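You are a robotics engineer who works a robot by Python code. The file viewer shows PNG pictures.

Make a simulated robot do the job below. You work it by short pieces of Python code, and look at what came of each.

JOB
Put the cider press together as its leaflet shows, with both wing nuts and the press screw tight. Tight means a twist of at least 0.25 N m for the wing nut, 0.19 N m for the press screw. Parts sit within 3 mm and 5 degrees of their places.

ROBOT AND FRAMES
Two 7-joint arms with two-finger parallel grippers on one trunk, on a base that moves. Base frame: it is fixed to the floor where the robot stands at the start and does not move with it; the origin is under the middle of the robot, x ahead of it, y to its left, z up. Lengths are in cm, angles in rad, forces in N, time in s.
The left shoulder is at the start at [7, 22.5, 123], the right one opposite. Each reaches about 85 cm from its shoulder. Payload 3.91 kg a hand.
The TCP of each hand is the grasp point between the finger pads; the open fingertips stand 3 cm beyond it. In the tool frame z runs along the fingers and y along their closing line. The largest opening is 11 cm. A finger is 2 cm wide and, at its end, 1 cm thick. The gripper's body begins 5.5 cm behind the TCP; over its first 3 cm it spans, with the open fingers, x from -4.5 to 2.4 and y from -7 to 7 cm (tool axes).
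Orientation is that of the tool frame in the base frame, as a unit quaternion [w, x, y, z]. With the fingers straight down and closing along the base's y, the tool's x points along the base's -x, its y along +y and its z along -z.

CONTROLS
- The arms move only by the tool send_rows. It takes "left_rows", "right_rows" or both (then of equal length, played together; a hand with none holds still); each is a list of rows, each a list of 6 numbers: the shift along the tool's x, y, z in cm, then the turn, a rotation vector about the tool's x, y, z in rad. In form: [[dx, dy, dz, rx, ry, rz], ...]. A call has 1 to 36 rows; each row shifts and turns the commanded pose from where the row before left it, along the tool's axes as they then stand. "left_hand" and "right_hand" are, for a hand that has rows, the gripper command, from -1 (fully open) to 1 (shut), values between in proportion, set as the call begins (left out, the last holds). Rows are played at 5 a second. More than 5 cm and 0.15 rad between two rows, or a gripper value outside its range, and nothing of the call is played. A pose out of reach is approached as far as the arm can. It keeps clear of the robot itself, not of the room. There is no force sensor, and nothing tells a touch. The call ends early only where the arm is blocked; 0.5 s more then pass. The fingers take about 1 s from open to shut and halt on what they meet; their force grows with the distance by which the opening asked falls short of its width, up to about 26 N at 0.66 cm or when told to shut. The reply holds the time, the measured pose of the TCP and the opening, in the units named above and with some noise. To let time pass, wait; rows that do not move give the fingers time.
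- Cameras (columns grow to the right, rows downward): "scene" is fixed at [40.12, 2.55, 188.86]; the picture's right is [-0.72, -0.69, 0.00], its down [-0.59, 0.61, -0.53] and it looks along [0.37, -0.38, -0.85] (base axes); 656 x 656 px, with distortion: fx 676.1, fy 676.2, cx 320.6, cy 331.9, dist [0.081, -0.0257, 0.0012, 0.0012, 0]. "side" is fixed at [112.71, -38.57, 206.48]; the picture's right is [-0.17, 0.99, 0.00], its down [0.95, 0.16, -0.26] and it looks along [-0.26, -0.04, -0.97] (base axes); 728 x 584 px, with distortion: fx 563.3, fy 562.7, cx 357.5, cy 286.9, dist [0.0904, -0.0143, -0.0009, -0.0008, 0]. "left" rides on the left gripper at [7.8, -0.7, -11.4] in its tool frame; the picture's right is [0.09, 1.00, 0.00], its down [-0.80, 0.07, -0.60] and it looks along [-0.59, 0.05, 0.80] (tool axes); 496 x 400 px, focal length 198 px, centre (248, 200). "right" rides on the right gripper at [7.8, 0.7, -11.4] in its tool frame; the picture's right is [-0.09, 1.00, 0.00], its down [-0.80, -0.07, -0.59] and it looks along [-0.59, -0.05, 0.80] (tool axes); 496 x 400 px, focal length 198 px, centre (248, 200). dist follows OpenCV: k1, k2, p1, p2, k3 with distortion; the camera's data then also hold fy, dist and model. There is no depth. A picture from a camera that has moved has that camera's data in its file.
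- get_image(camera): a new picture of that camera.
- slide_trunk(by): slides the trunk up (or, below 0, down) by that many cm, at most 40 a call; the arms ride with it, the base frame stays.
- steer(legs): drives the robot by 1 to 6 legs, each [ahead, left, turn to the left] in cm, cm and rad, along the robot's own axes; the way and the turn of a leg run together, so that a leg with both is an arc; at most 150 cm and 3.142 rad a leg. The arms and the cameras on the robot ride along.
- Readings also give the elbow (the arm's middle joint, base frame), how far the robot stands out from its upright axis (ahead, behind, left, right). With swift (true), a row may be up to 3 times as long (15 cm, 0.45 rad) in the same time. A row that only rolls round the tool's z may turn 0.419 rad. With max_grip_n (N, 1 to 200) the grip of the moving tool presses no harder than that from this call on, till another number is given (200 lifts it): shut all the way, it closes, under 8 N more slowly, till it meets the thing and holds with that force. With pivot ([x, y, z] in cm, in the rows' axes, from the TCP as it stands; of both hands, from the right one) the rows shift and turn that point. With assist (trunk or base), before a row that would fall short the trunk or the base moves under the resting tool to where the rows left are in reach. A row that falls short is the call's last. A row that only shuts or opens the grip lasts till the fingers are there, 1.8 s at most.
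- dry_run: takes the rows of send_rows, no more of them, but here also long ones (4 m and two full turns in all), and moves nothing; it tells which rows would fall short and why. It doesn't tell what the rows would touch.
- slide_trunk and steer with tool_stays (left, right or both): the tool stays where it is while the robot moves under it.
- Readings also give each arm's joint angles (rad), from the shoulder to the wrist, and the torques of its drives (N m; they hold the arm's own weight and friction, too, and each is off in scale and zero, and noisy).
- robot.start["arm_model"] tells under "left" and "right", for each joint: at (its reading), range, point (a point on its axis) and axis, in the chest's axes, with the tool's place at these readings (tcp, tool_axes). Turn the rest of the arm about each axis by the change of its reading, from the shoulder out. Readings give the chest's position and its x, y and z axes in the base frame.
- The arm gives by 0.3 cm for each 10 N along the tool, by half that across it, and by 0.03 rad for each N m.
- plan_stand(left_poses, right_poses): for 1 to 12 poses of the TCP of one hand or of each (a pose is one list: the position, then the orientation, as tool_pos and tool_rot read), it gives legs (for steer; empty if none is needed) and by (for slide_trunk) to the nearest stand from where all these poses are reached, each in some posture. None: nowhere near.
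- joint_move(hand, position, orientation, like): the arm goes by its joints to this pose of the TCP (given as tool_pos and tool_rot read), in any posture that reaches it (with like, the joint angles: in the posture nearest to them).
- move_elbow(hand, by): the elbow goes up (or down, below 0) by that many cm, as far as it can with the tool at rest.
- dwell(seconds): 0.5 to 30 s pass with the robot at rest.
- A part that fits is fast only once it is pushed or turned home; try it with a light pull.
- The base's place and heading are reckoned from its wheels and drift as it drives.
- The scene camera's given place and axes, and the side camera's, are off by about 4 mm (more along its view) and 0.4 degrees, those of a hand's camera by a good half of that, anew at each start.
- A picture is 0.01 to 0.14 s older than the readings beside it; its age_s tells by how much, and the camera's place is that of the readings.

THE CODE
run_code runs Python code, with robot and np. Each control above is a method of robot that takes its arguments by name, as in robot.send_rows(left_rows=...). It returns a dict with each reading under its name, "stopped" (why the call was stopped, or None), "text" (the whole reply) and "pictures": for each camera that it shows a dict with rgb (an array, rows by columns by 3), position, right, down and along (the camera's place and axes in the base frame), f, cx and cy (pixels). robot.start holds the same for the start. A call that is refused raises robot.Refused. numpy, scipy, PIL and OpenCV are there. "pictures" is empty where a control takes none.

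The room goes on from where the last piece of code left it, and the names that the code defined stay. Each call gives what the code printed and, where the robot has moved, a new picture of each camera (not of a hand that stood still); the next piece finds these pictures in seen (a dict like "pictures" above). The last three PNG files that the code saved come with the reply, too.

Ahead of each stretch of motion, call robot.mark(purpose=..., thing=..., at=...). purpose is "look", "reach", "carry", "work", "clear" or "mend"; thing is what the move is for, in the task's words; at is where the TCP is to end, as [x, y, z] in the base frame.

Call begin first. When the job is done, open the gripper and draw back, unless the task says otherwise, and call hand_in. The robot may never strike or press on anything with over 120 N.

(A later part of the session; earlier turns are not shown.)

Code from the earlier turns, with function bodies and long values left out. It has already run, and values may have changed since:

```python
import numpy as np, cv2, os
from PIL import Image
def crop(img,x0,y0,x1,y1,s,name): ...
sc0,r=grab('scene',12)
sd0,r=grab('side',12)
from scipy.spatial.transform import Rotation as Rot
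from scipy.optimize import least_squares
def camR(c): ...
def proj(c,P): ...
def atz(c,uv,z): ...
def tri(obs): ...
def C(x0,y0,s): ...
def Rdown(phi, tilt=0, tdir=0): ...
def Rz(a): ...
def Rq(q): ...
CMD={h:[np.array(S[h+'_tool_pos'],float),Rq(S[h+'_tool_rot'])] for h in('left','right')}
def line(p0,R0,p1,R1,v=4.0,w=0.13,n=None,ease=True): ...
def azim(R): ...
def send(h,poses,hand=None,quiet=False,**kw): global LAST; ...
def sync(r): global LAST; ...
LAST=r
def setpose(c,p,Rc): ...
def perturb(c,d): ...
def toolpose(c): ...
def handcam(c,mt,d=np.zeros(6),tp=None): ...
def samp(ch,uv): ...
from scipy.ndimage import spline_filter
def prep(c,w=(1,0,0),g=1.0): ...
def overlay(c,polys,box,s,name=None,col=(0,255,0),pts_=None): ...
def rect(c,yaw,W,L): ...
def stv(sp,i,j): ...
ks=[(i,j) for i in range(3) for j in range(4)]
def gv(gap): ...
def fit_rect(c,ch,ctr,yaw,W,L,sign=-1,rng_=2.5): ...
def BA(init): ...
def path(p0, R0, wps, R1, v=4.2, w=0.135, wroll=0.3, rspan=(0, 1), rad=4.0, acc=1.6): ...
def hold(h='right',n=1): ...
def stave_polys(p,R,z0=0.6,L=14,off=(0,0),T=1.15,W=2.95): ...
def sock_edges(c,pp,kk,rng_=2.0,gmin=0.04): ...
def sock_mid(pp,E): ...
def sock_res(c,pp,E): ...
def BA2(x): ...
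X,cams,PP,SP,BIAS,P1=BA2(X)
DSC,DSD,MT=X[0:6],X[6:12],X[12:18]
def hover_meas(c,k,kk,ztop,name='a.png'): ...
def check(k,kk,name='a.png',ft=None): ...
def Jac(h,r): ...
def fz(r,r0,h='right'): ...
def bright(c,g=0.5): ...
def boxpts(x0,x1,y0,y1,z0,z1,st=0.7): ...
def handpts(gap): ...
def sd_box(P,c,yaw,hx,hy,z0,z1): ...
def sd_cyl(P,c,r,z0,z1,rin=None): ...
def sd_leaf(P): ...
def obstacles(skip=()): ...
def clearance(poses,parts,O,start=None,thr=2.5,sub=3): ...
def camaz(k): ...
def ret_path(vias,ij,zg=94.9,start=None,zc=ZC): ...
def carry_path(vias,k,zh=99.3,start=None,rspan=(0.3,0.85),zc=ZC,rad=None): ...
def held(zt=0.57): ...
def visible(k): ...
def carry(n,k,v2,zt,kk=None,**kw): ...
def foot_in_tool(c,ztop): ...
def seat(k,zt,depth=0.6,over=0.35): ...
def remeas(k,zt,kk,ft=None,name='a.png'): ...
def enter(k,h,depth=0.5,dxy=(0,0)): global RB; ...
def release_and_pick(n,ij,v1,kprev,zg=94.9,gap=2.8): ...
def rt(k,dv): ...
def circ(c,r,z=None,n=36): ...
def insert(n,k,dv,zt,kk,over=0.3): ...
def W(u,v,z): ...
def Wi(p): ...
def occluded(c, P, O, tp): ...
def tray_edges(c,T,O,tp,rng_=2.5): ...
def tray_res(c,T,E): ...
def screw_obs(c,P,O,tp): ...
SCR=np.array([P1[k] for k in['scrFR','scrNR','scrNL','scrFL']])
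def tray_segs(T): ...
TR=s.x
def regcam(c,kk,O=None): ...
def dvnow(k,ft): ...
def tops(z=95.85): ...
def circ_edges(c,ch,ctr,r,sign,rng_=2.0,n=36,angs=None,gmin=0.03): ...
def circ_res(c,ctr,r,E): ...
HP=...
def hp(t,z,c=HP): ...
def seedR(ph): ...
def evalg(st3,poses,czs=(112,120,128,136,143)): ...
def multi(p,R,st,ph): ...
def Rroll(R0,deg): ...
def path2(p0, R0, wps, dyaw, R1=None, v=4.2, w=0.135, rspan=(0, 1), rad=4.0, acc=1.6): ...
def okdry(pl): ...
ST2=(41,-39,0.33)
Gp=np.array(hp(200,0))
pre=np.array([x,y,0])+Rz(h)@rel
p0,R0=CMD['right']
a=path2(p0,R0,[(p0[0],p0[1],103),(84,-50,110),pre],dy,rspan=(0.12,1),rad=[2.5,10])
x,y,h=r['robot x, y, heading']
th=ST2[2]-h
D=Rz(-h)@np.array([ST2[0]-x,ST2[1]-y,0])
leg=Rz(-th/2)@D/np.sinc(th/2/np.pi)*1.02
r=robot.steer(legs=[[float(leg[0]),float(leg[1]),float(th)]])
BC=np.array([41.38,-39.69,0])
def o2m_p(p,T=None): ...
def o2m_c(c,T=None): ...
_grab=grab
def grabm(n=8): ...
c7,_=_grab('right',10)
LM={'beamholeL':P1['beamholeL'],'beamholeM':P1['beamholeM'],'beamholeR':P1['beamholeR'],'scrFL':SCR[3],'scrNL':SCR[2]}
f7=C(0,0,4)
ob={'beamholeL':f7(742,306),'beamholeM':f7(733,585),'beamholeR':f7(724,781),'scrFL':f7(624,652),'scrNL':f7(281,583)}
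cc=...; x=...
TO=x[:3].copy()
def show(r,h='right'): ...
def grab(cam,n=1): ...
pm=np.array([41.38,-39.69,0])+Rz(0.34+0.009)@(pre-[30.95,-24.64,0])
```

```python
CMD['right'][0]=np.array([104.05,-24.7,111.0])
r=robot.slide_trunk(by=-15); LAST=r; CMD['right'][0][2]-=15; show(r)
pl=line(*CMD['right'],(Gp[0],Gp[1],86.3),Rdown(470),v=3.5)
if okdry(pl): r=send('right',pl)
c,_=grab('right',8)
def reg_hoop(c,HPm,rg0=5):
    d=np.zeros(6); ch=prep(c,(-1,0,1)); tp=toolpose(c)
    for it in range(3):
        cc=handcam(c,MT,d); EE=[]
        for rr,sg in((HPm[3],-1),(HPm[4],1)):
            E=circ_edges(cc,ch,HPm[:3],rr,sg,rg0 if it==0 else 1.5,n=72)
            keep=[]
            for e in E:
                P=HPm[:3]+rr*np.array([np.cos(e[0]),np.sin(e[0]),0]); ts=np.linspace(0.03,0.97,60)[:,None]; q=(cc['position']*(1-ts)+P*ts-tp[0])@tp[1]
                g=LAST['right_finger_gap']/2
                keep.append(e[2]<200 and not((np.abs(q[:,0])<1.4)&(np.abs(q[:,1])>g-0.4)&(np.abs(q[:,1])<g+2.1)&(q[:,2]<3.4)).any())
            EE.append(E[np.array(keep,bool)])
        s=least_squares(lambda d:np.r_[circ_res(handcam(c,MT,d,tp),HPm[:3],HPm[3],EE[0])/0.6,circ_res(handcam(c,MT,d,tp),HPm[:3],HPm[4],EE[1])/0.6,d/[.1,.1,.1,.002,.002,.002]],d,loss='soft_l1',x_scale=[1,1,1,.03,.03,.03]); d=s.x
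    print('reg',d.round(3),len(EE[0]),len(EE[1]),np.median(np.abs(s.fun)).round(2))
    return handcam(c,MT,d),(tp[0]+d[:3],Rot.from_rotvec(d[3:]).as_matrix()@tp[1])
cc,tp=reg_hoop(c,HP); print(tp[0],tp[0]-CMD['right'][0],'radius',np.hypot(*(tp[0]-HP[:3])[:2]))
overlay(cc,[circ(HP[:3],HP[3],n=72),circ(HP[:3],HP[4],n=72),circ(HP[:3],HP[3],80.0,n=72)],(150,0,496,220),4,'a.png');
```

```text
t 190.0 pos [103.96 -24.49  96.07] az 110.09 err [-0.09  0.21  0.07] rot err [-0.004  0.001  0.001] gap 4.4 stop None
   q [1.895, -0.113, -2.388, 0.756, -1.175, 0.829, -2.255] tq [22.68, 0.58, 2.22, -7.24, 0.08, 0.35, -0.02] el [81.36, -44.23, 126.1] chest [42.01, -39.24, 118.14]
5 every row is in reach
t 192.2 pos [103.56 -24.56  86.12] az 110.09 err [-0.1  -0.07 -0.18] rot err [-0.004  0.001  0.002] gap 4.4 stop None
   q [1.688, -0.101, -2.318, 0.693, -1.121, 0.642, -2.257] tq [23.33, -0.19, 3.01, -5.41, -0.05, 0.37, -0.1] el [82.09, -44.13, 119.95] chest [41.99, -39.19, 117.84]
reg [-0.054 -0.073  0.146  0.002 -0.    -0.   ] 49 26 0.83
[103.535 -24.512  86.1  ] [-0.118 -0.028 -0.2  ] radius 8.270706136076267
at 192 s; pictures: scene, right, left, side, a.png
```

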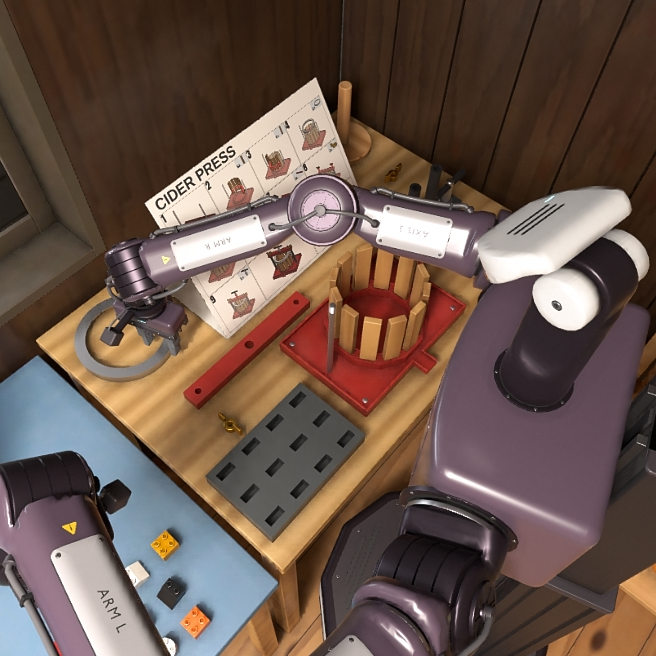

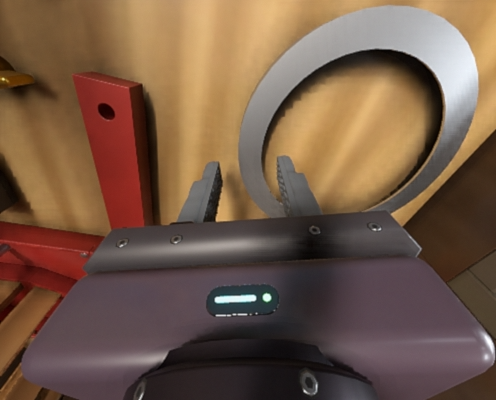

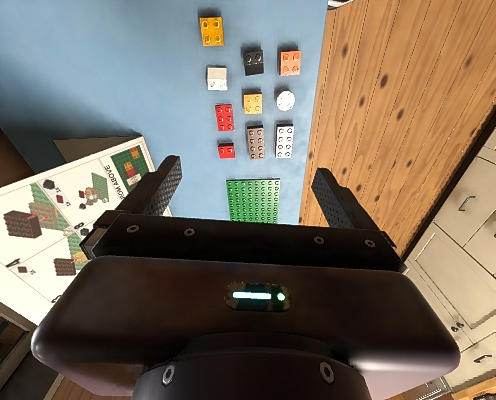

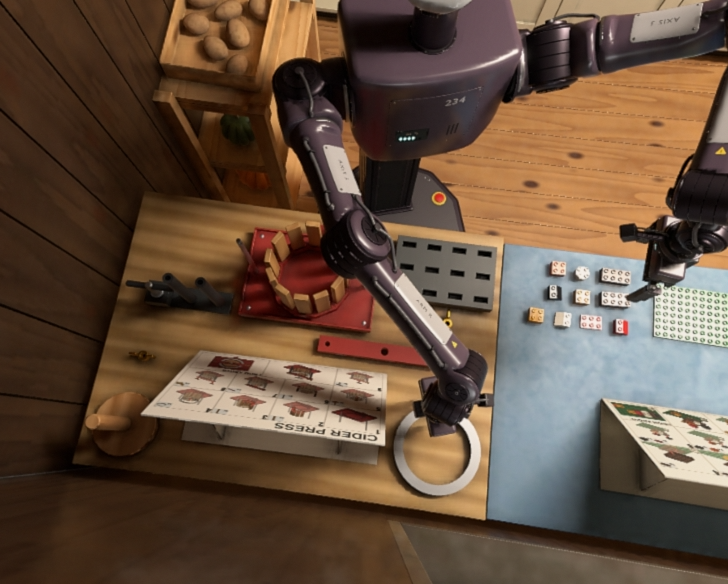

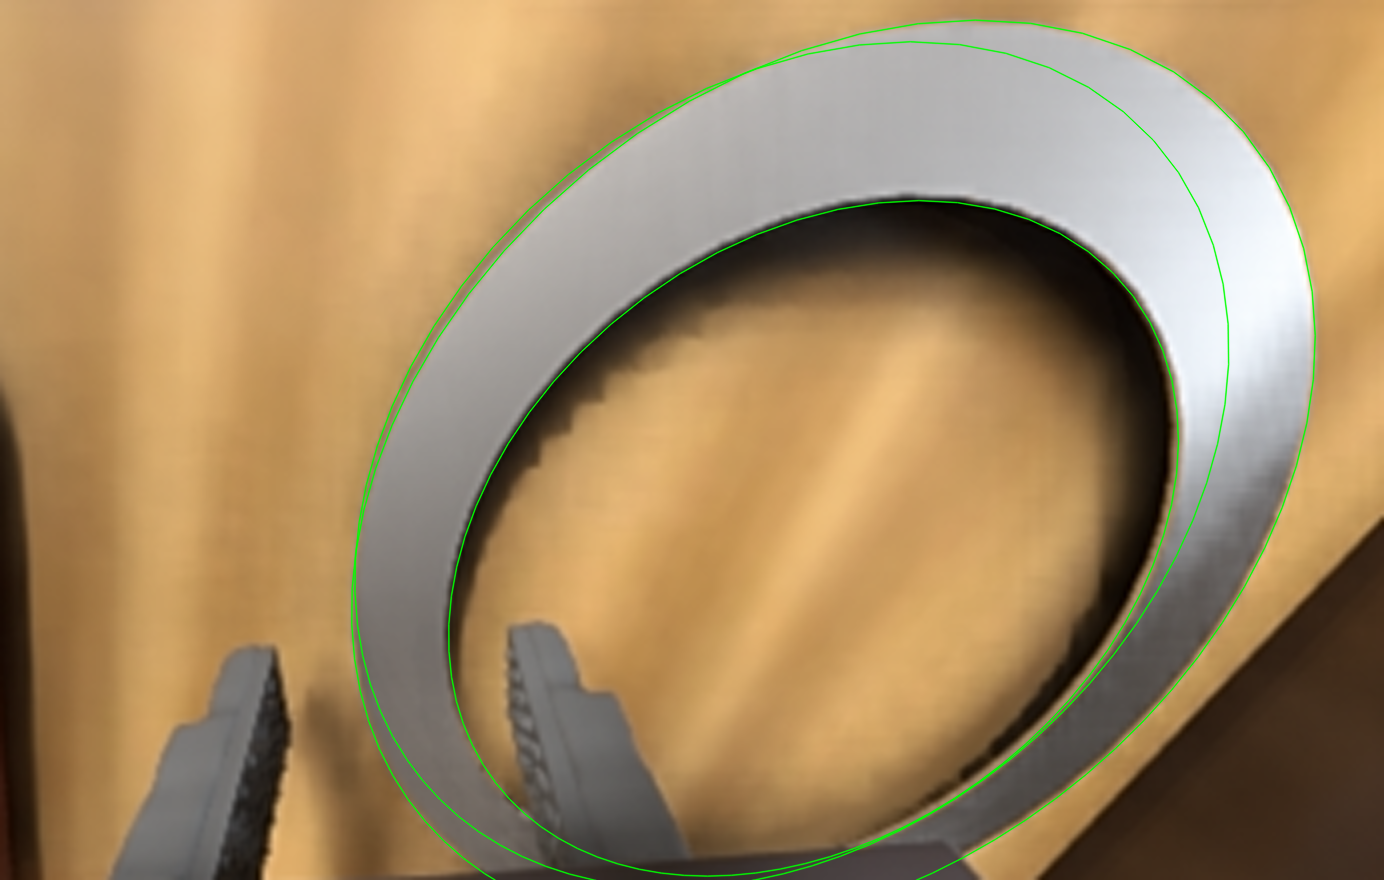

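```python
p0,R0=CMD['right']; u=(HP[:3]-tp[0]); u[2]=0; u/=np.linalg.norm(u)
r=send('right',line(p0,R0,p0+0.12*u+[0,0,83.27-tp[0][2]],R0,n=3)); RB=r
r=send('right',hold(),hand=1); print('Fz',fz(r,RB))
def hoop_in_tool(c,x0=None,Ro=9.16,Ri=7.16,free=False):
    ct=handcam(c,MT,tp=(np.zeros(3),np.eye(3))); x=np.array([0,8.15,1.5,0,0,Ro,Ri]) if x0 is None else np.array(x0)
    def cam(x):  # camera in the hoop's frame (origin at the top centre, z down)
        Rh=Rot.from_rotvec([x[3],x[4],0]).as_matrix(); return setpose(ct,Rh.T@(ct['position']-x[:3]),camR(ct)@Rh)
    ch=prep(c,(-1,0,1)); chl=prep(c,(0.3,0.6,0.1))
    for it in range(4):
        cc=cam(x); EE=[]
        for rr,sg in((x[5],-1),(x[6],1)):
            E=circ_edges(cc,ch,np.zeros(3),rr,sg,(6,3,1.5,1.5)[it],n=72); E=E[(E[:,2]<198)&~((E[:,2]>150)&(E[:,1]<300))]; EE.append(E)
        s=least_squares(lambda y:np.r_[circ_res(cam(y),np.zeros(3),y[5],EE[0])/0.5,circ_res(cam(y),np.zeros(3),y[6],EE[1])/0.5,(y[5]-Ro)/0.01,(y[6]-Ri)/(0.1 if free else 0.01),y[3:5]/0.05],x,loss='soft_l1',x_scale='jac'); x=s.x
    print('hoop in tool',x.round(3),len(EE[0]),len(EE[1]),np.median(np.abs(s.fun)).round(2)); return x,cam(x)
c,_=grab('right',8); H0,cc=hoop_in_tool(c,free=True)
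robot.mark(purpose='carry',thing='hoop',at=[84.7,-49.0,97.7])
p0,R0=CMD['right']; r=send('right',line(p0,R0,p0+[0,0,3.0],R0,n=4)); print('Fz',fz(r,RB))
c,_=grab('right',8); H1,cc=hoop_in_tool(c,H0,free=True)
overlay(cc,[circ(np.zeros(3),H1[5],n=72),circ(np.zeros(3),H1[6],n=72)],(150,0,496,220),4,'a.png');
```

```text
t 193.2 pos [103.69 -24.47  83.29] az 110.09 err [-0.08 -0.03 -0.18] rot err [-0.004  0.001  0.002] gap 4.4 stop None
   q [1.623, -0.131, -2.354, 0.63, -1.08, 0.648, -2.251] tq [22.92, -0.14, 2.36, -6.0, 0.03, 0.32, -0.09] el [81.67, -43.51, 118.15] chest [41.99, -39.17, 117.84]
t 194.4 pos [103.66 -24.47  83.32] az 110.09 err [-0.11 -0.03 -0.15] rot err [-0.004  0.001  0.002] gap 2.0 stop None
   q [1.623, -0.131, -2.354, 0.63, -1.08, 0.648, -2.251] tq [23.56, -0.89, 2.36, -6.28, 0.11, 0.5, -0.18] el [81.95, -43.77, 118.16] chest [41.98, -39.18, 117.84]
Fz -1.1
hoop in tool [ 0.018  8.093  1.426  0.017 -0.001  9.16   7.192] 17 19 0.3
t 195.8 pos [103.43 -24.53  86.5 ] az 110.00 err [-0.34 -0.08  0.03] rot err [-0.003 -0.001 -0.   ] gap 2.0 stop None
   q [1.703, -0.098, -2.318, 0.712, -1.122, 0.642, -2.25] tq [24.92, -0.08, 3.18, -6.8, 0.13, 0.15, -0.07] el [82.44, -44.41, 120.62] chest [42.04, -39.18, 117.84]
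Fz -3.8
hoop in tool [ 0.052  8.174  1.611  0.002 -0.008  9.16   7.149] 17 36 0.32
at 196 s; pictures: scene, right, side, a.png
```

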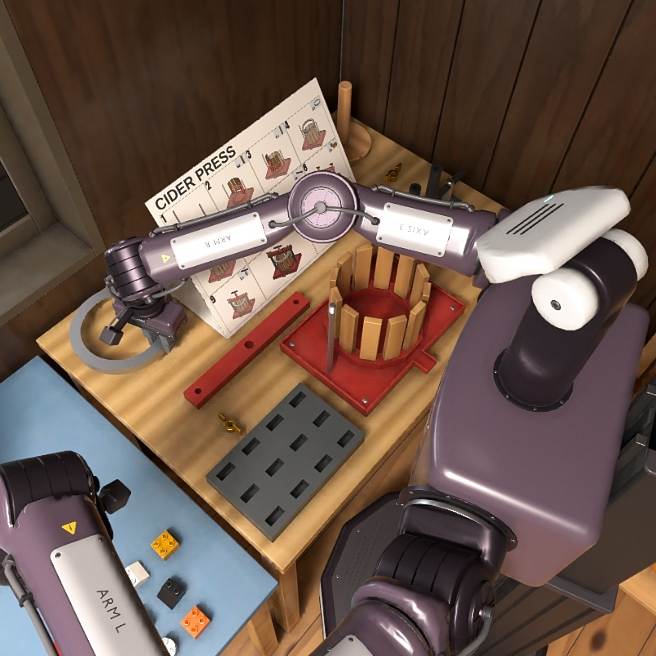

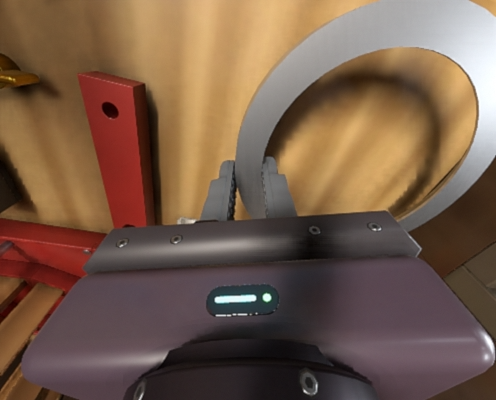

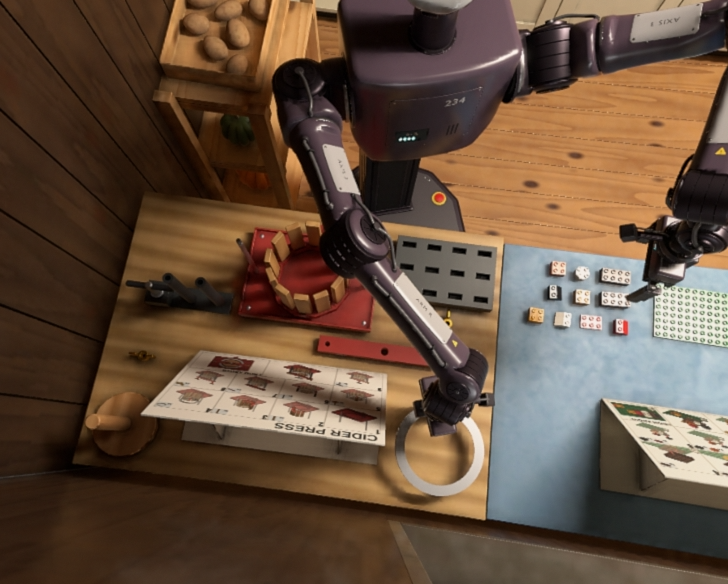

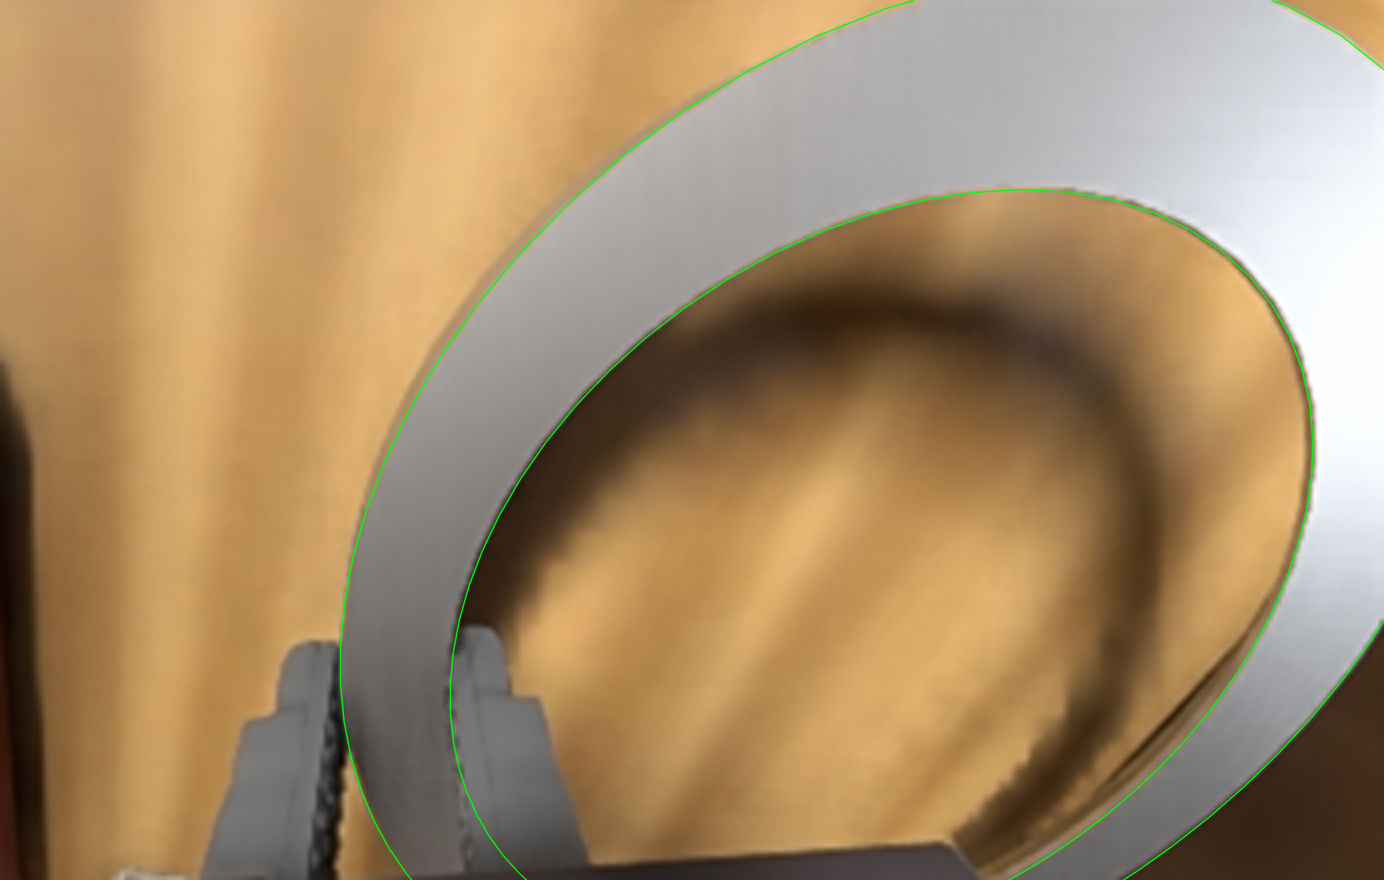

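```python
def ringpts(c,r,z0,z1,n=72): return np.vstack([circ([c[0],c[1],z],r,n=n) for z in np.linspace(z0,z1,3)])
def obs2(skip=()):
    O=obstacles(); 
    for k in list(O):
        if k[0]=='s' and k[1:].isdigit(): del O[k]
    O['basket']=lambda P:sd_cyl(P,PP,8.75,82,95.9,7.4)
    O.update(EXTRA); return {k:v for k,v in O.items() if k not in skip}
EXTRA={}
parts=handpts(2.0); parts['hoop']=np.vstack([ringpts(H1,9.16,1.6,3.4),ringpts(H1,7.15,1.6,1.9)])
Rp=Rdown(np.degrees(PP[2])+45-90); tgt=np.array([PP[0],PP[1],98.5])-Rp@H1[:3]; print(tgt)
p0,R0=CMD['right']; st=[p0+[0,0,20],R0]
pl=path2(*st,[(97,-30,109),(tgt[0],tgt[1],108),tgt],azim(Rp)-470,rspan=(0.08,0.8),rad=[6,4],v=3.5)
print(len(pl),clearance(pl,parts,obs2(),st,3,2))
r=robot.slide_trunk(by=20); LAST=r; CMD['right'][0][2]+=20; show(r)
if okdry(pl): r=send('right',pl)
```

```text
[ 84.634 -48.968 100.111]
26 {('hoop', 'leaf'): (0.0, 2), ('hoop', 'basket'): (0.91, 25), ('fing', 'basket'): (1.22, 25), ('hoop', 'rodL'): (2.27, 22)}
t 198.7 pos [103.67 -24.42 106.46] az 110.00 err [-0.1   0.02 -0.01] rot err [-0.003  0.002 -0.   ] gap 2.0 stop None
   q [1.677, -0.101, -2.292, 0.675, -1.148, 0.621, -2.283] tq [23.85, 0.51, 3.66, -6.18, 0.0, 0.03, -0.13] el [81.99, -44.02, 139.99] chest [42.05, -39.08, 138.26]
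26 every row is in reach
t 204.4 pos [ 84.23 -49.04 100.21] az 317.17 err [-0.4  -0.07  0.1 ] rot err [-0.002  0.001  0.002] gap 2.01 stop None
   q [1.67, 0.963, -2.121, 2.075, -1.129, -0.175, 0.569] tq [14.49, -0.46, 7.11, 1.08, -0.27, 0.43, -0.05] el [81.48, -74.39, 139.22] chest [42.01, -39.34, 138.2]
at 204 s; pictures: scene, right, left, side
```

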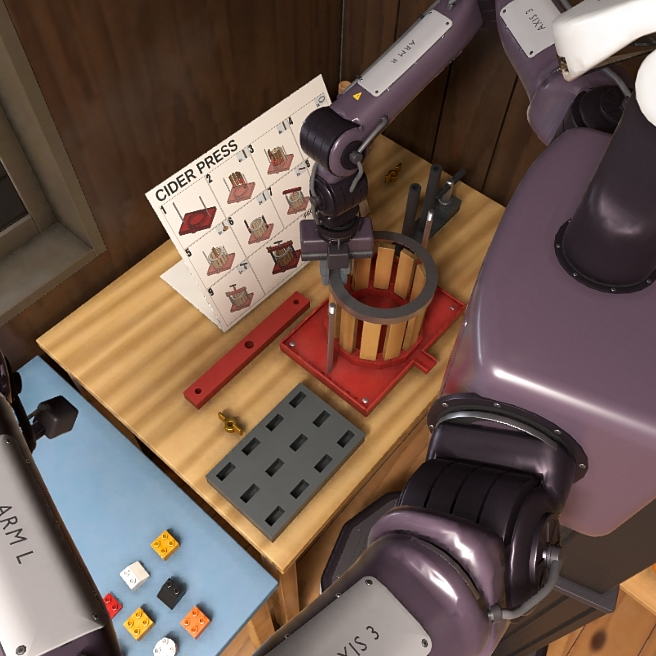

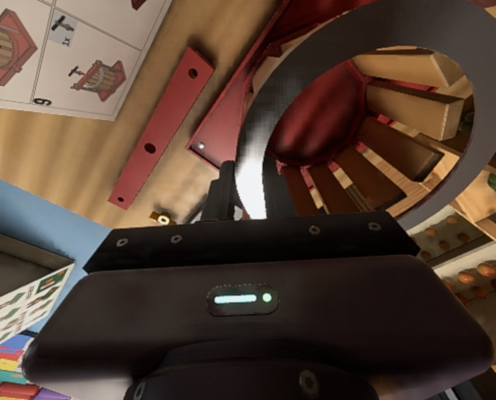

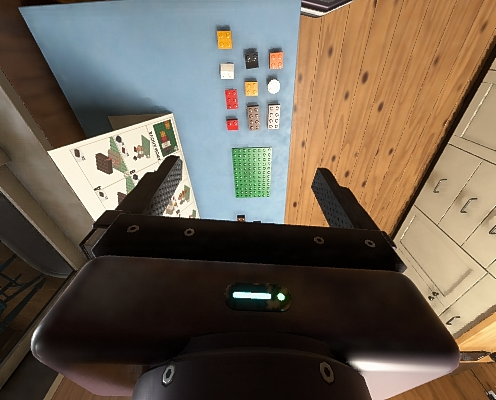

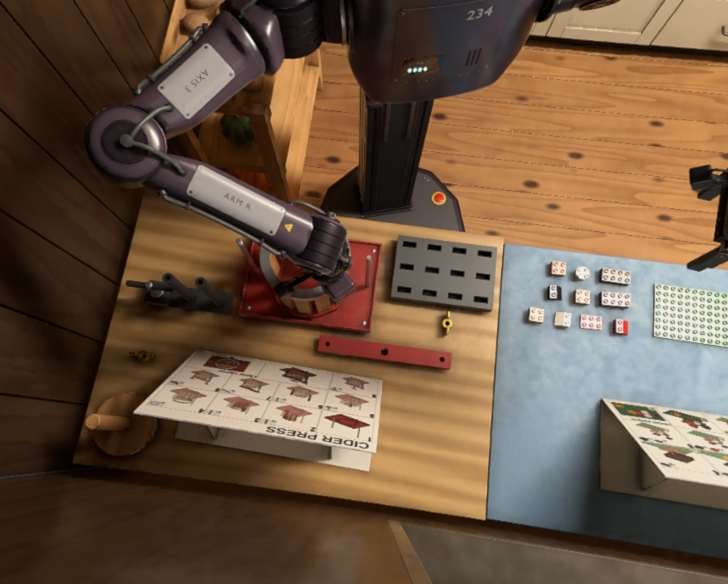

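```python
def fixed(n=8):
    a,_=_grab('scene',n); b,_=_grab('side',n)
    return perturb(sc0|{'rgb':a['rgb']},DSC),perturb(sd0|{'rgb':b['rgb']},DSD)
CS1,CD1=fixed()
crop(CS1['rgb'],130,60,380,345,4,'a.png'); crop(CD1['rgb'],120,335,400,480,5,'b.png')
for k,(u,v) in {'TL':((145,203),(385,444.5)),'TR':((316,77),(141,414.5)),'BR':((368,212),(200.3,350.3)),'BL':((228,338),(387,374))}.items(): print(k,tri([(CS1,u),(CD1,v)]))
c,_=grab('right',10); HC=c
overlay(bright(handcam(c,MT),0.75),[circ(PP[:2].tolist()+[98.5],9.16,n=72),circ(PP[:2].tolist()+[98.5],7.15,n=72)]+tops(),(150,0,496,230),4,'c.png');
```

```text
TL (array([112.526, -33.867, 106.552]), [0.04, 0.04])
TR (array([114.418, -75.876, 106.433]), [0.07, 0.07])
BR (array([ 99.335, -76.392,  80.813]), [0.01, 0.01])
BL (array([ 97.55 , -34.539,  80.787]), [0.01, 0.01])
at 204 s; pictures: a.png, b.png, c.png
```

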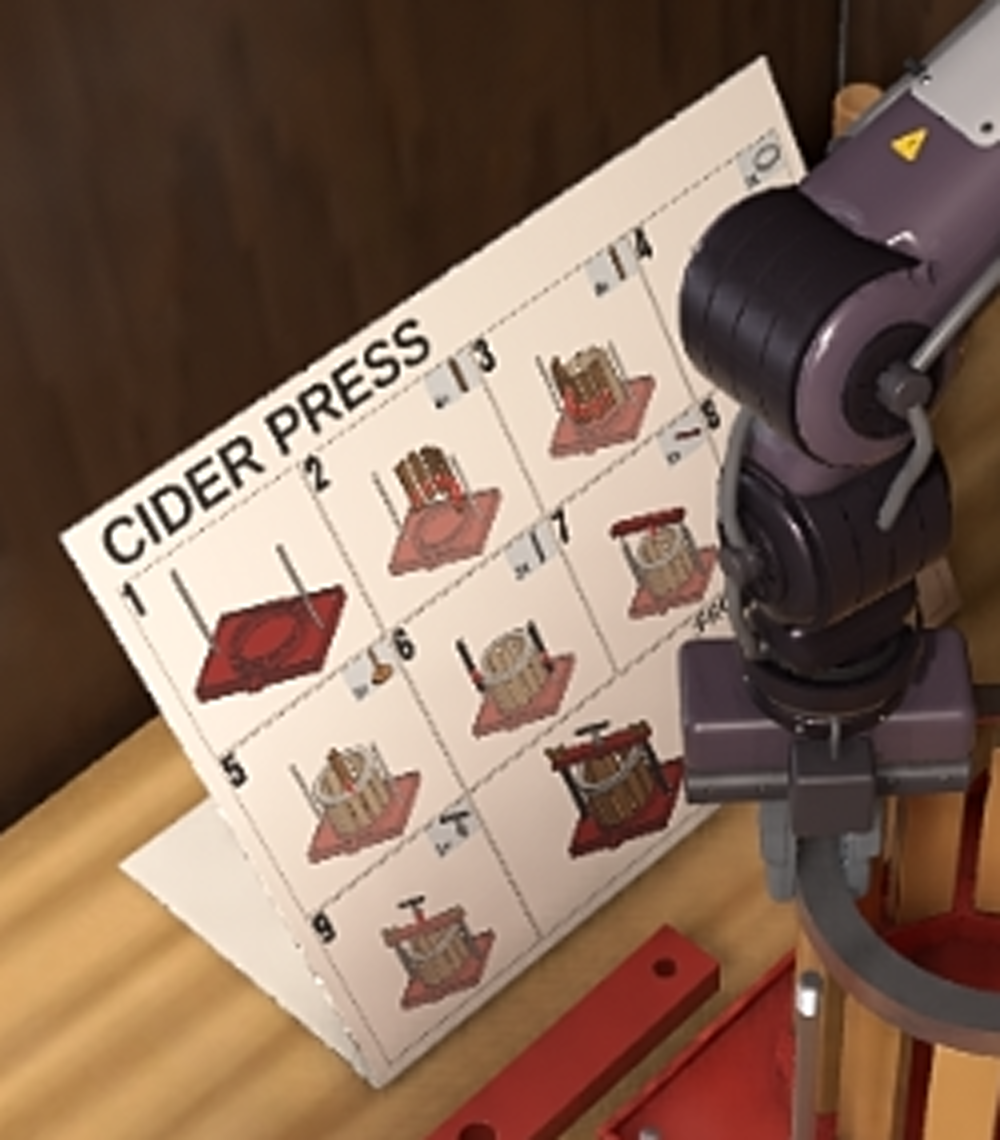

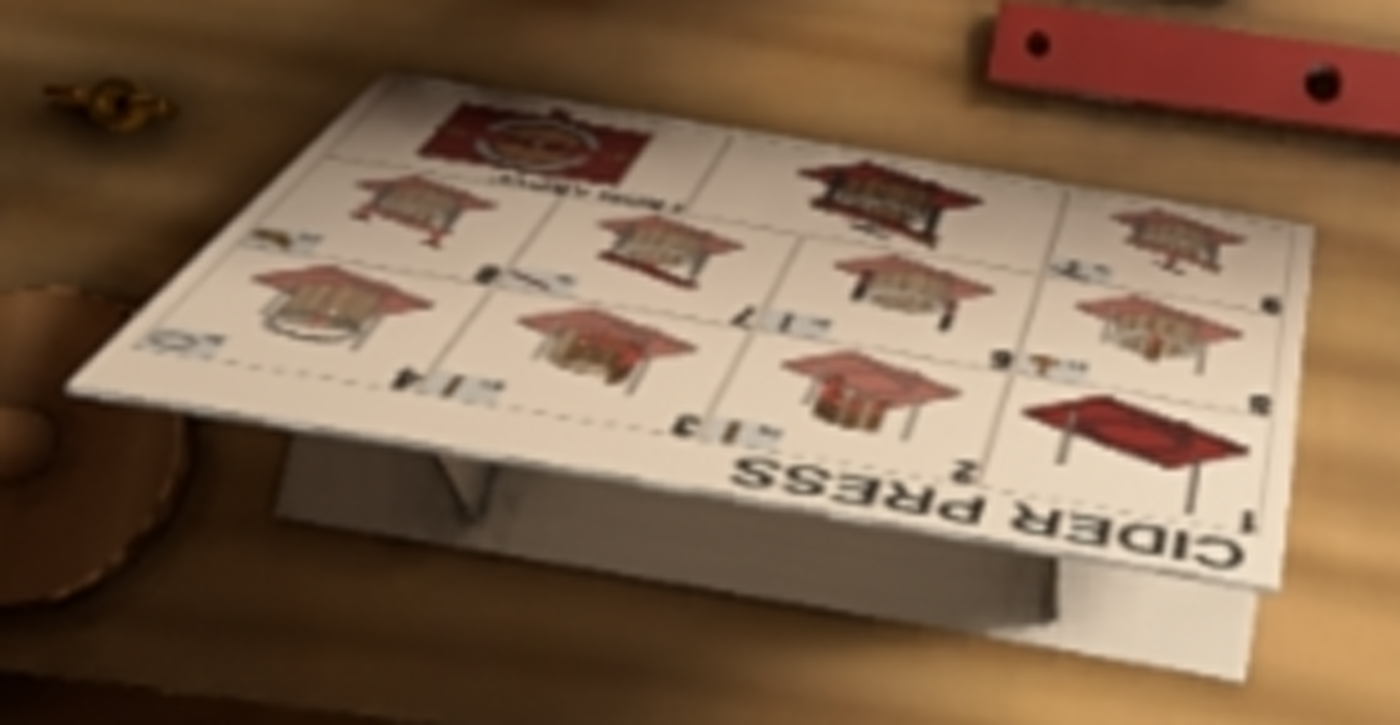

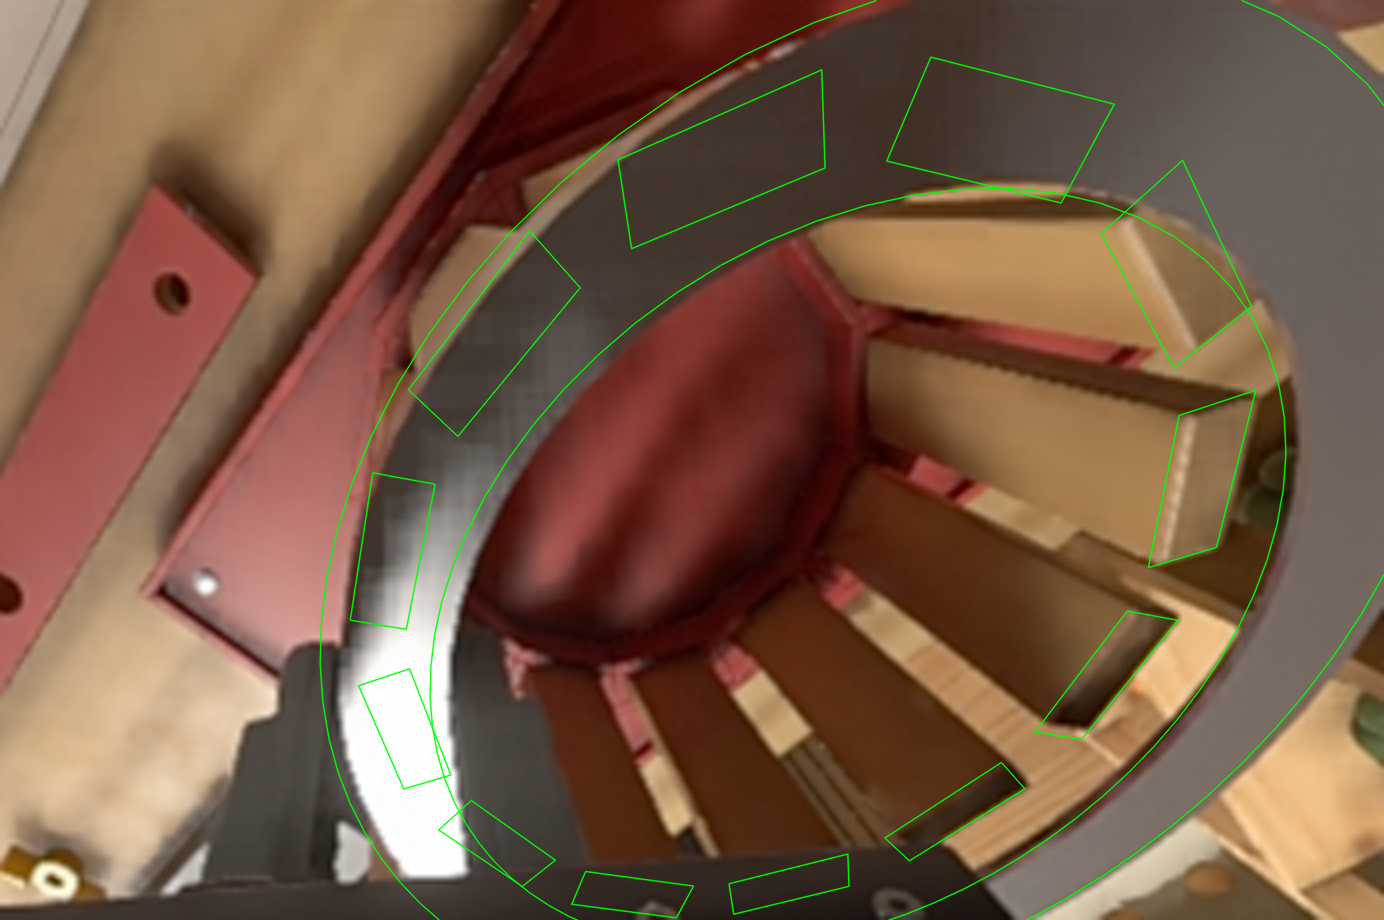

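```python
LF={}
for k,(u,v) in {'TL':((145,193.5),(376,452.6)),'TR':((321,74),(133.6,413.4)),'BL':((224.5,332),(382.6,380.6))}.items(): LF[k],e=tri([(CS1,u),(CD1,v)]); print(k,LF[k],e)
LF['BR']=atz(CD1,(197.6,349.8),80.8); print(LF['BR'])
def sd_leaf(P):
    a,b,c=LF['BL'],LF['BR'],LF['TL']
    u=(b-a);lu=np.linalg.norm(u);u=u/lu;v=c-a;v=v-u*(v@u);lv=np.linalg.norm(v);v=v/lv;n=np.cross(u,v)
    q=P-a;d=np.c_[np.abs(q@u-lu/2)-lu/2,np.abs(q@v-lv/2)-lv/2,np.abs(q@n)-0.2]; return np.linalg.norm(np.maximum(d,0),axis=1)
def prep3(c,g=0.8):
    im=(c['rgb']/255.)**g; Y=im@[0.3,0.6,0.1]
    return [spline_filter(z,3) for z in (Y,(im[...,0]-im[...,2])*0.8,(im[...,0]-im[...,1])*0.8)]
def edge3(chs,c,A,B,rng_,n=5):
    ts=np.linspace(0,1,n); P=np.array(A)[None]*(1-ts[:,None])+np.array(B)[None]*ts[:,None]
    if (P.mean(0)-c['position'])@c['along']<2: return None
    uv=proj(c,P); t=uv[-1]-uv[0]; t/=np.linalg.norm(t); nn=np.array([-t[1],t[0]])
    if uv.min()<rng_+1 or uv[:,0].max()>chs[0].shape[1]-rng_-1 or uv[:,1].max()>chs[0].shape[0]-rng_-1: return None
    ds=np.arange(-rng_-0.5,rng_+0.51,0.05); q=uv[:,None,:]+ds[None,:,None]*nn
    gg=np.sqrt(sum((lambda pr:(pr[20:]-pr[:-20])**2)(samp(ch,q).mean(0)) for ch in chs)); i=np.argmax(gg)
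    if i==0 or i==len(gg)-1: return None
    return uv[n//2]+ds[10:-10][i]*nn,nn,gg[i]
def ringP(h,r,a,dz=0):
    Rh=Rot.from_rotvec([h[3],h[4],0]).as_matrix(); a=np.atleast_1d(a); return h[:3]+np.c_[r*np.cos(a),r*np.sin(a),np.full(len(a),dz)]@Rh.T
def ring_edges(chs,c,h,r,rng_,vis,n=72,gmin=0.03):
    E=[]
    for a in np.linspace(0,2*np.pi,n,endpoint=False):
        P=ringP(h,r,[a-0.6*np.pi/n,a+0.6*np.pi/n])
        if not vis(c,P.mean(0)): continue
        e=edge3(chs,c,P[0],P[1],rng_)
        if e and e[2]>gmin: E.append((a,*e[0],*e[1]))
    return np.array(E).reshape(-1,5)
def ring_res(c,h,r,E): return ((proj(c,ringP(h,r,E[:,0]))-E[:,1:3])*E[:,3:5]).sum(1) if len(E) else np.zeros(0)
def arm_hides(c,P,tp,gap,arm=True):
    ts=np.linspace(0.02,0.98,150)[:,None]; Q=P+(c['position']-P)/np.linalg.norm(c['position']-P)*ts*min(70,np.linalg.norm(c['position']-P)); q=(Q-tp[0])@tp[1]; ax,ay=np.abs(q[:,0]),np.abs(q[:,1]); z=q[:,2]
    if ((ax<1.3)&(ay>gap/2-0.3)&(ay<gap/2+2)&(z<3.3)&(z>-6)).any(): return True
    if not arm: return proj(c,P)[0,1]>203
    if ((q[:,0]>-4.8)&(q[:,0]<3.5)&(ay<7.3)&(z<-5.2)&(z>-11.5)).any() or ((np.hypot(ax,ay)<6.5)&(z<-11)&(z>-30)).any() or (np.linalg.norm(q-[8.3,0.7,-12.3],axis=1)<3).any(): return True
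    a,b=o2m_p(LAST['right_elbow']),tp[0]-25*tp[1][:,2]; s=np.clip((Q-a)@(b-a)/((b-a)@(b-a)),0,1)
    return bool((np.linalg.norm(Q-a-s[:,None]*(b-a),axis=1)<6.5).any())
def spot(c,P,rad,dark=True):
    uv=proj(c,P)[0]; R_=int(c['f']*rad/((P-c['position'])@c['along'])*1.5+3)
    for it in range(2):
        x,y=int(uv[0]),int(uv[1])
        if x-R_<0 or y-R_<0 or x+R_>=c['rgb'].shape[1]: return None
        im=c['rgb'][y-R_:y+R_+1,x-R_:x+R_+1].astype(float); v=im[...,0]-0.5*im[...,1]; yy,xx=np.mgrid[y-R_:y+R_+1,x-R_:x+R_+1]+0.5; m=np.hypot(xx-uv[0],yy-uv[1])<R_*0.9
        bg=np.percentile(v[m],80); w=np.clip((bg*0.85-v)/(bg*0.25),0,1)*m
        uv=np.array([(w*xx).sum(),(w*yy).sum()])/w.sum()
    return uv
def fit_hoop(c,CSx,CDx,h,show_=True):
    tp=toolpose(c); d=np.zeros(6); vs=[c,CSx,CDx]; chs=[prep3(v) for v in vs]; O=obs2(['leaf']); O['hoop']=lambda P:sd_cyl(P,h,9.16,h[2]-1.8,h[2],7.15)
    for it in range(3):
        cc=handcam(c,MT,d); cs=[cc,CSx,CDx]
        EE=[[ring_edges(chs[i],cs[i],h,r,((7,2.5,1.2) if i==0 else (2.5,1.2,1.0))[it],lambda cm,P:not arm_hides(cm,P,tp,2.0,i>0)) for r in(9.16,7.15)] for i in range(3)]
        ET=tray_edges(cc,TR,O,tp,4 if it==0 else 1.5); so=[(SCR[i],screw_obs(cc,SCR[i],O,tp)) for i in range(4)]+[(P1[k],spot(cc,P1[k],0.7)) for k in('beamholeR','beamholeM')]; so=[o for o in so if o[1] is not None]
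        def f(x):
            cc=handcam(c,MT,x[5:],tp); cs=[cc,CSx,CDx]
            return np.concatenate([ring_res(cs[i],x[:5],r,EE[i][j])/(0.8 if i==0 else 0.5) for i in range(3) for j,r in enumerate((9.16,7.15))]+[tray_res(cc,TR,ET)/0.3]+[(proj(cc,P)[0]-u)/0.35 for P,u in so]+[x[5:]/[.1,.1,.1,.002,.002,.003]])
        s=least_squares(f,np.r_[h,d],loss='soft_l1',x_scale='jac'); h,d=s.x[:5],s.x[5:]
    cc=handcam(c,MT,d); tp2=(tp[0]+d[:3],Rot.from_rotvec(d[3:]).as_matrix()@tp[1])
    print('hoop-centre',(h[:2]-PP[:2]).round(3),'z',h[2].round(2),'tilt',h[3:].round(4),'d',d.round(3),[len(e) for E in EE for e in E],len(ET),len(so),np.median(np.abs(s.fun)).round(2),'in tool',(tp2[1].T@(h[:3]-tp2[0])).round(2),'tool-cmd',(tp2[0]-CMD['right'][0]).round(2))
    if show_:
        A=np.linspace(0,2*np.pi,72); pl=[ringP(h,9.16,A),ringP(h,7.15,A)]
        overlay(bright(cc,0.75),pl+tops()[5:9],(140,0,496,230),4,'a.png',pts_=[P for P,u in so])
        Image.fromarray(np.hstack([overlay(CSx,pl,(315,220,450,350),6),overlay(bright(CDx,0.7),pl,(240,200,370,330),6)])).save('b.png')
    return h,tp2
tp=toolpose(HC); h=np.r_[tp[0]+tp[1]@H1[:3],0,0]
h,tp=fit_hoop(HC,CS1,CD1,h)
```

```text
TL [114.082 -35.16  106.62 ] [0.05, 0.05]
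TR [114.422 -77.205 106.341] [0.1, 0.1]
BL [ 99.154 -35.183  80.437] [0.08, 0.08]
[ 99.326 -77.002  80.8  ]
hoop-centre [-0.191 -0.145] z 98.44 tilt [ 0.007 -0.009] d [ 0.062  0.151  0.095 -0.     0.002  0.002] [12, 34, 49, 50, 10, 4] 3 3 0.31 in tool [0.11 8.2  1.87] tool-cmd [-0.23 -0.07  0.18]
at 204 s; pictures: a.png, b.png
```

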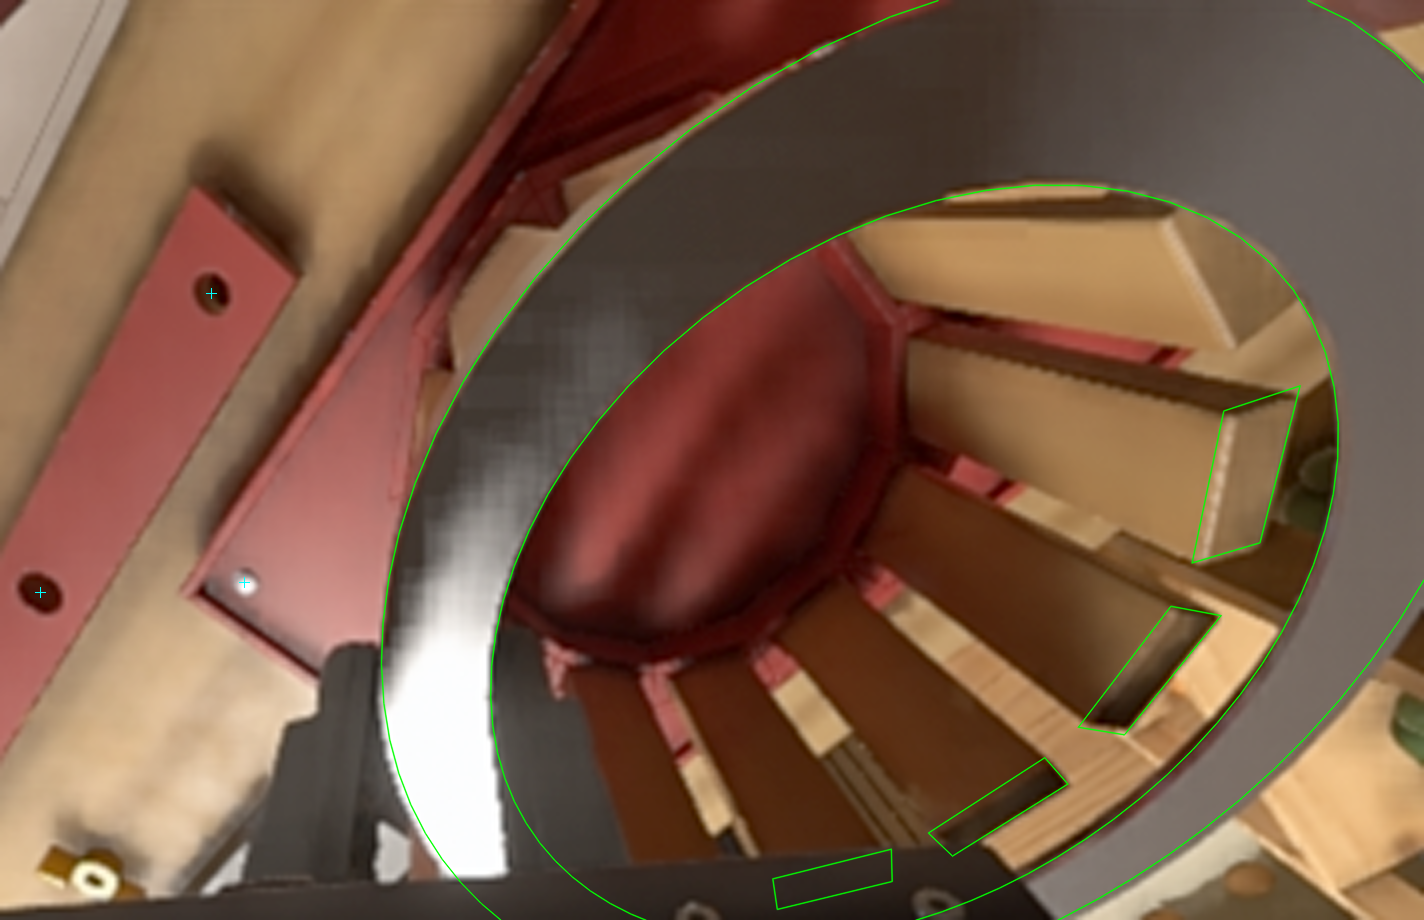

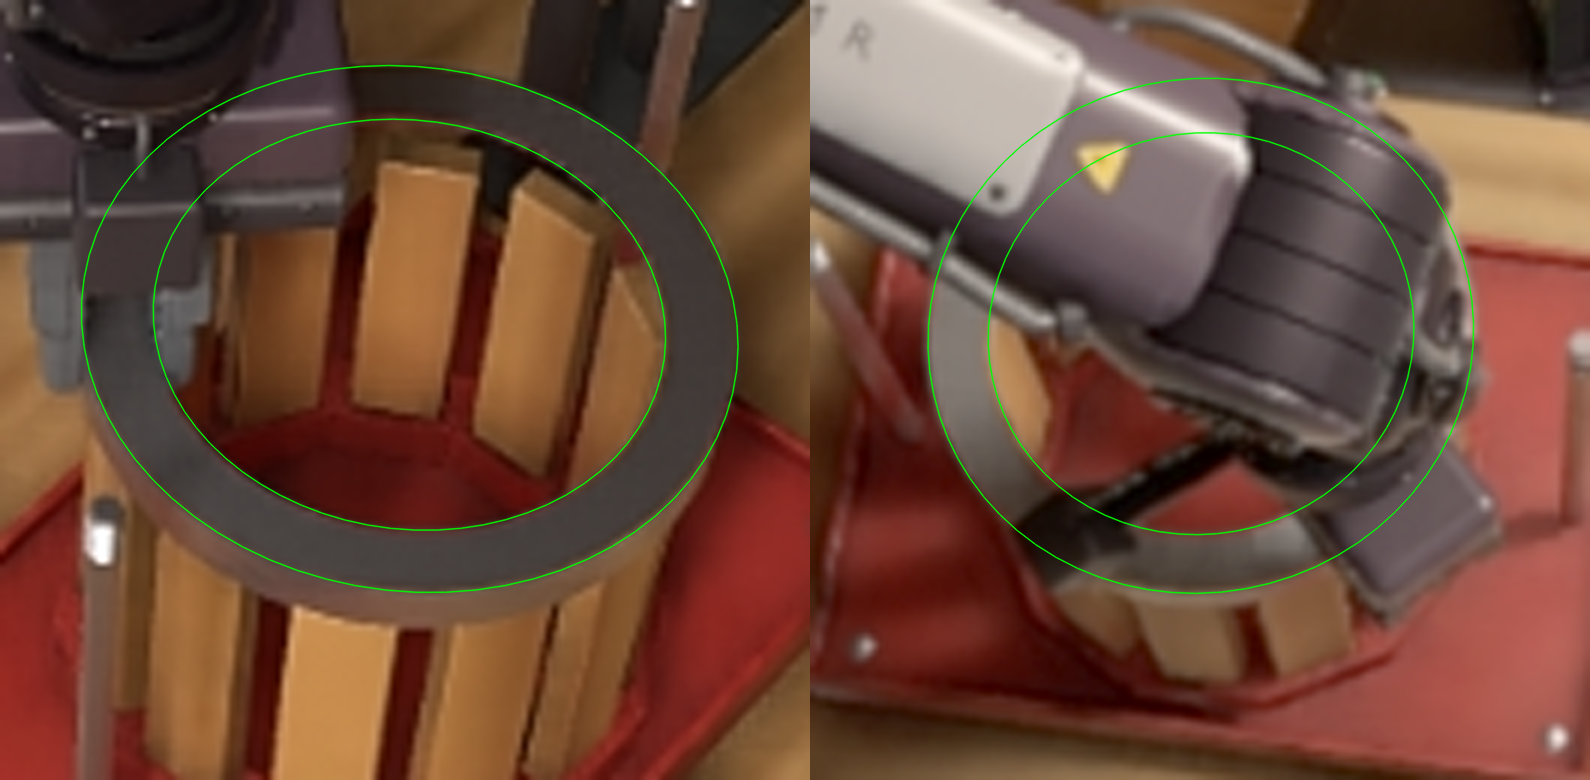

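```python
import json,glob
fs=sorted(glob.glob('pics/*_side.json'),key=os.path.getmtime); print(fs[-14:]); print(open(fs[-1]).read()[:400])
fsc=sorted(glob.glob('pics/*_scene.png'),key=os.path.getmtime); print(fsc[-16:])
```

```text
['pics/123_side.json', 'pics/000_side.json', 'pics/019_side.json', 'pics/085_side.json', 'pics/392_side.json', 'pics/163_side.json', 'pics/113_side.json', 'pics/840_side.json', 'pics/089_side.json', 'pics/772_side.json', 'pics/087_side.json', 'pics/683_side.json', 'pics/839_side.json', 'pics/164_side.json']
{"position": [112.71, -38.57, 206.48], "right": [-0.1703, 0.9854, 0.0], "down": [0.9511, 0.1643, -0.2617], "along": [-0.2578, -0.0446, -0.9652], "f": 563.3, "cx": 357.5, "cy": 286.9, "fy": 562.7, "dist": [0.0904, -0.0143, -0.0009, -0.0008, 0], "model": "radial", "age_s": 0.099}
['pics/073_scene.png', 'pics/106_scene.png', 'pics/836_scene.png', 'pics/012_scene.png', 'pics/155_scene.png', 'pics/004_scene.png', 'pics/596_scene.png', 'pics/188_scene.png', 'pics/203_scene.png', 'pics/755_scene.png', 'pics/170_scene.png', 'pics/322_scene.png', 'pics/061_scene.png', 'pics/758_scene.png', 'pics/043_scene.png', 'pics/683_scene.png']
at 204 s; pictures: none, as the robot has not moved
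```

```python
num=lambda f:int(os.path.basename(f).split('_')[0])
fs=sorted(glob.glob('pics/*_side.png'),key=num); fsc=sorted(glob.glob('pics/*_scene.png'),key=num); print([num(f) for f in fs[-20:]],[num(f) for f in fsc[-20:]])
ld=lambda f:np.array(Image.open(f).convert('RGB'))
Image.fromarray(np.hstack([ld(f)[190:340,230:390] for f in fs[-16:-7]])).save('c.png')
cc=handcam(HC,MT,np.array([0.062,0.151,0.095,0,0.002,0.002]))
overlay(bright(cc,0.75),tops()[5:10],(330,20,496,220),6,'a.png');
```

```text
[764, 765, 766, 767, 768, 769, 770, 772, 782, 804, 824, 828, 837, 838, 839, 840, 841, 842, 843, 844] [756, 757, 758, 759, 760, 761, 770, 772, 782, 804, 824, 828, 829, 830, 831, 832, 833, 834, 835, 836]
at 204 s; pictures: c.png, a.png
```

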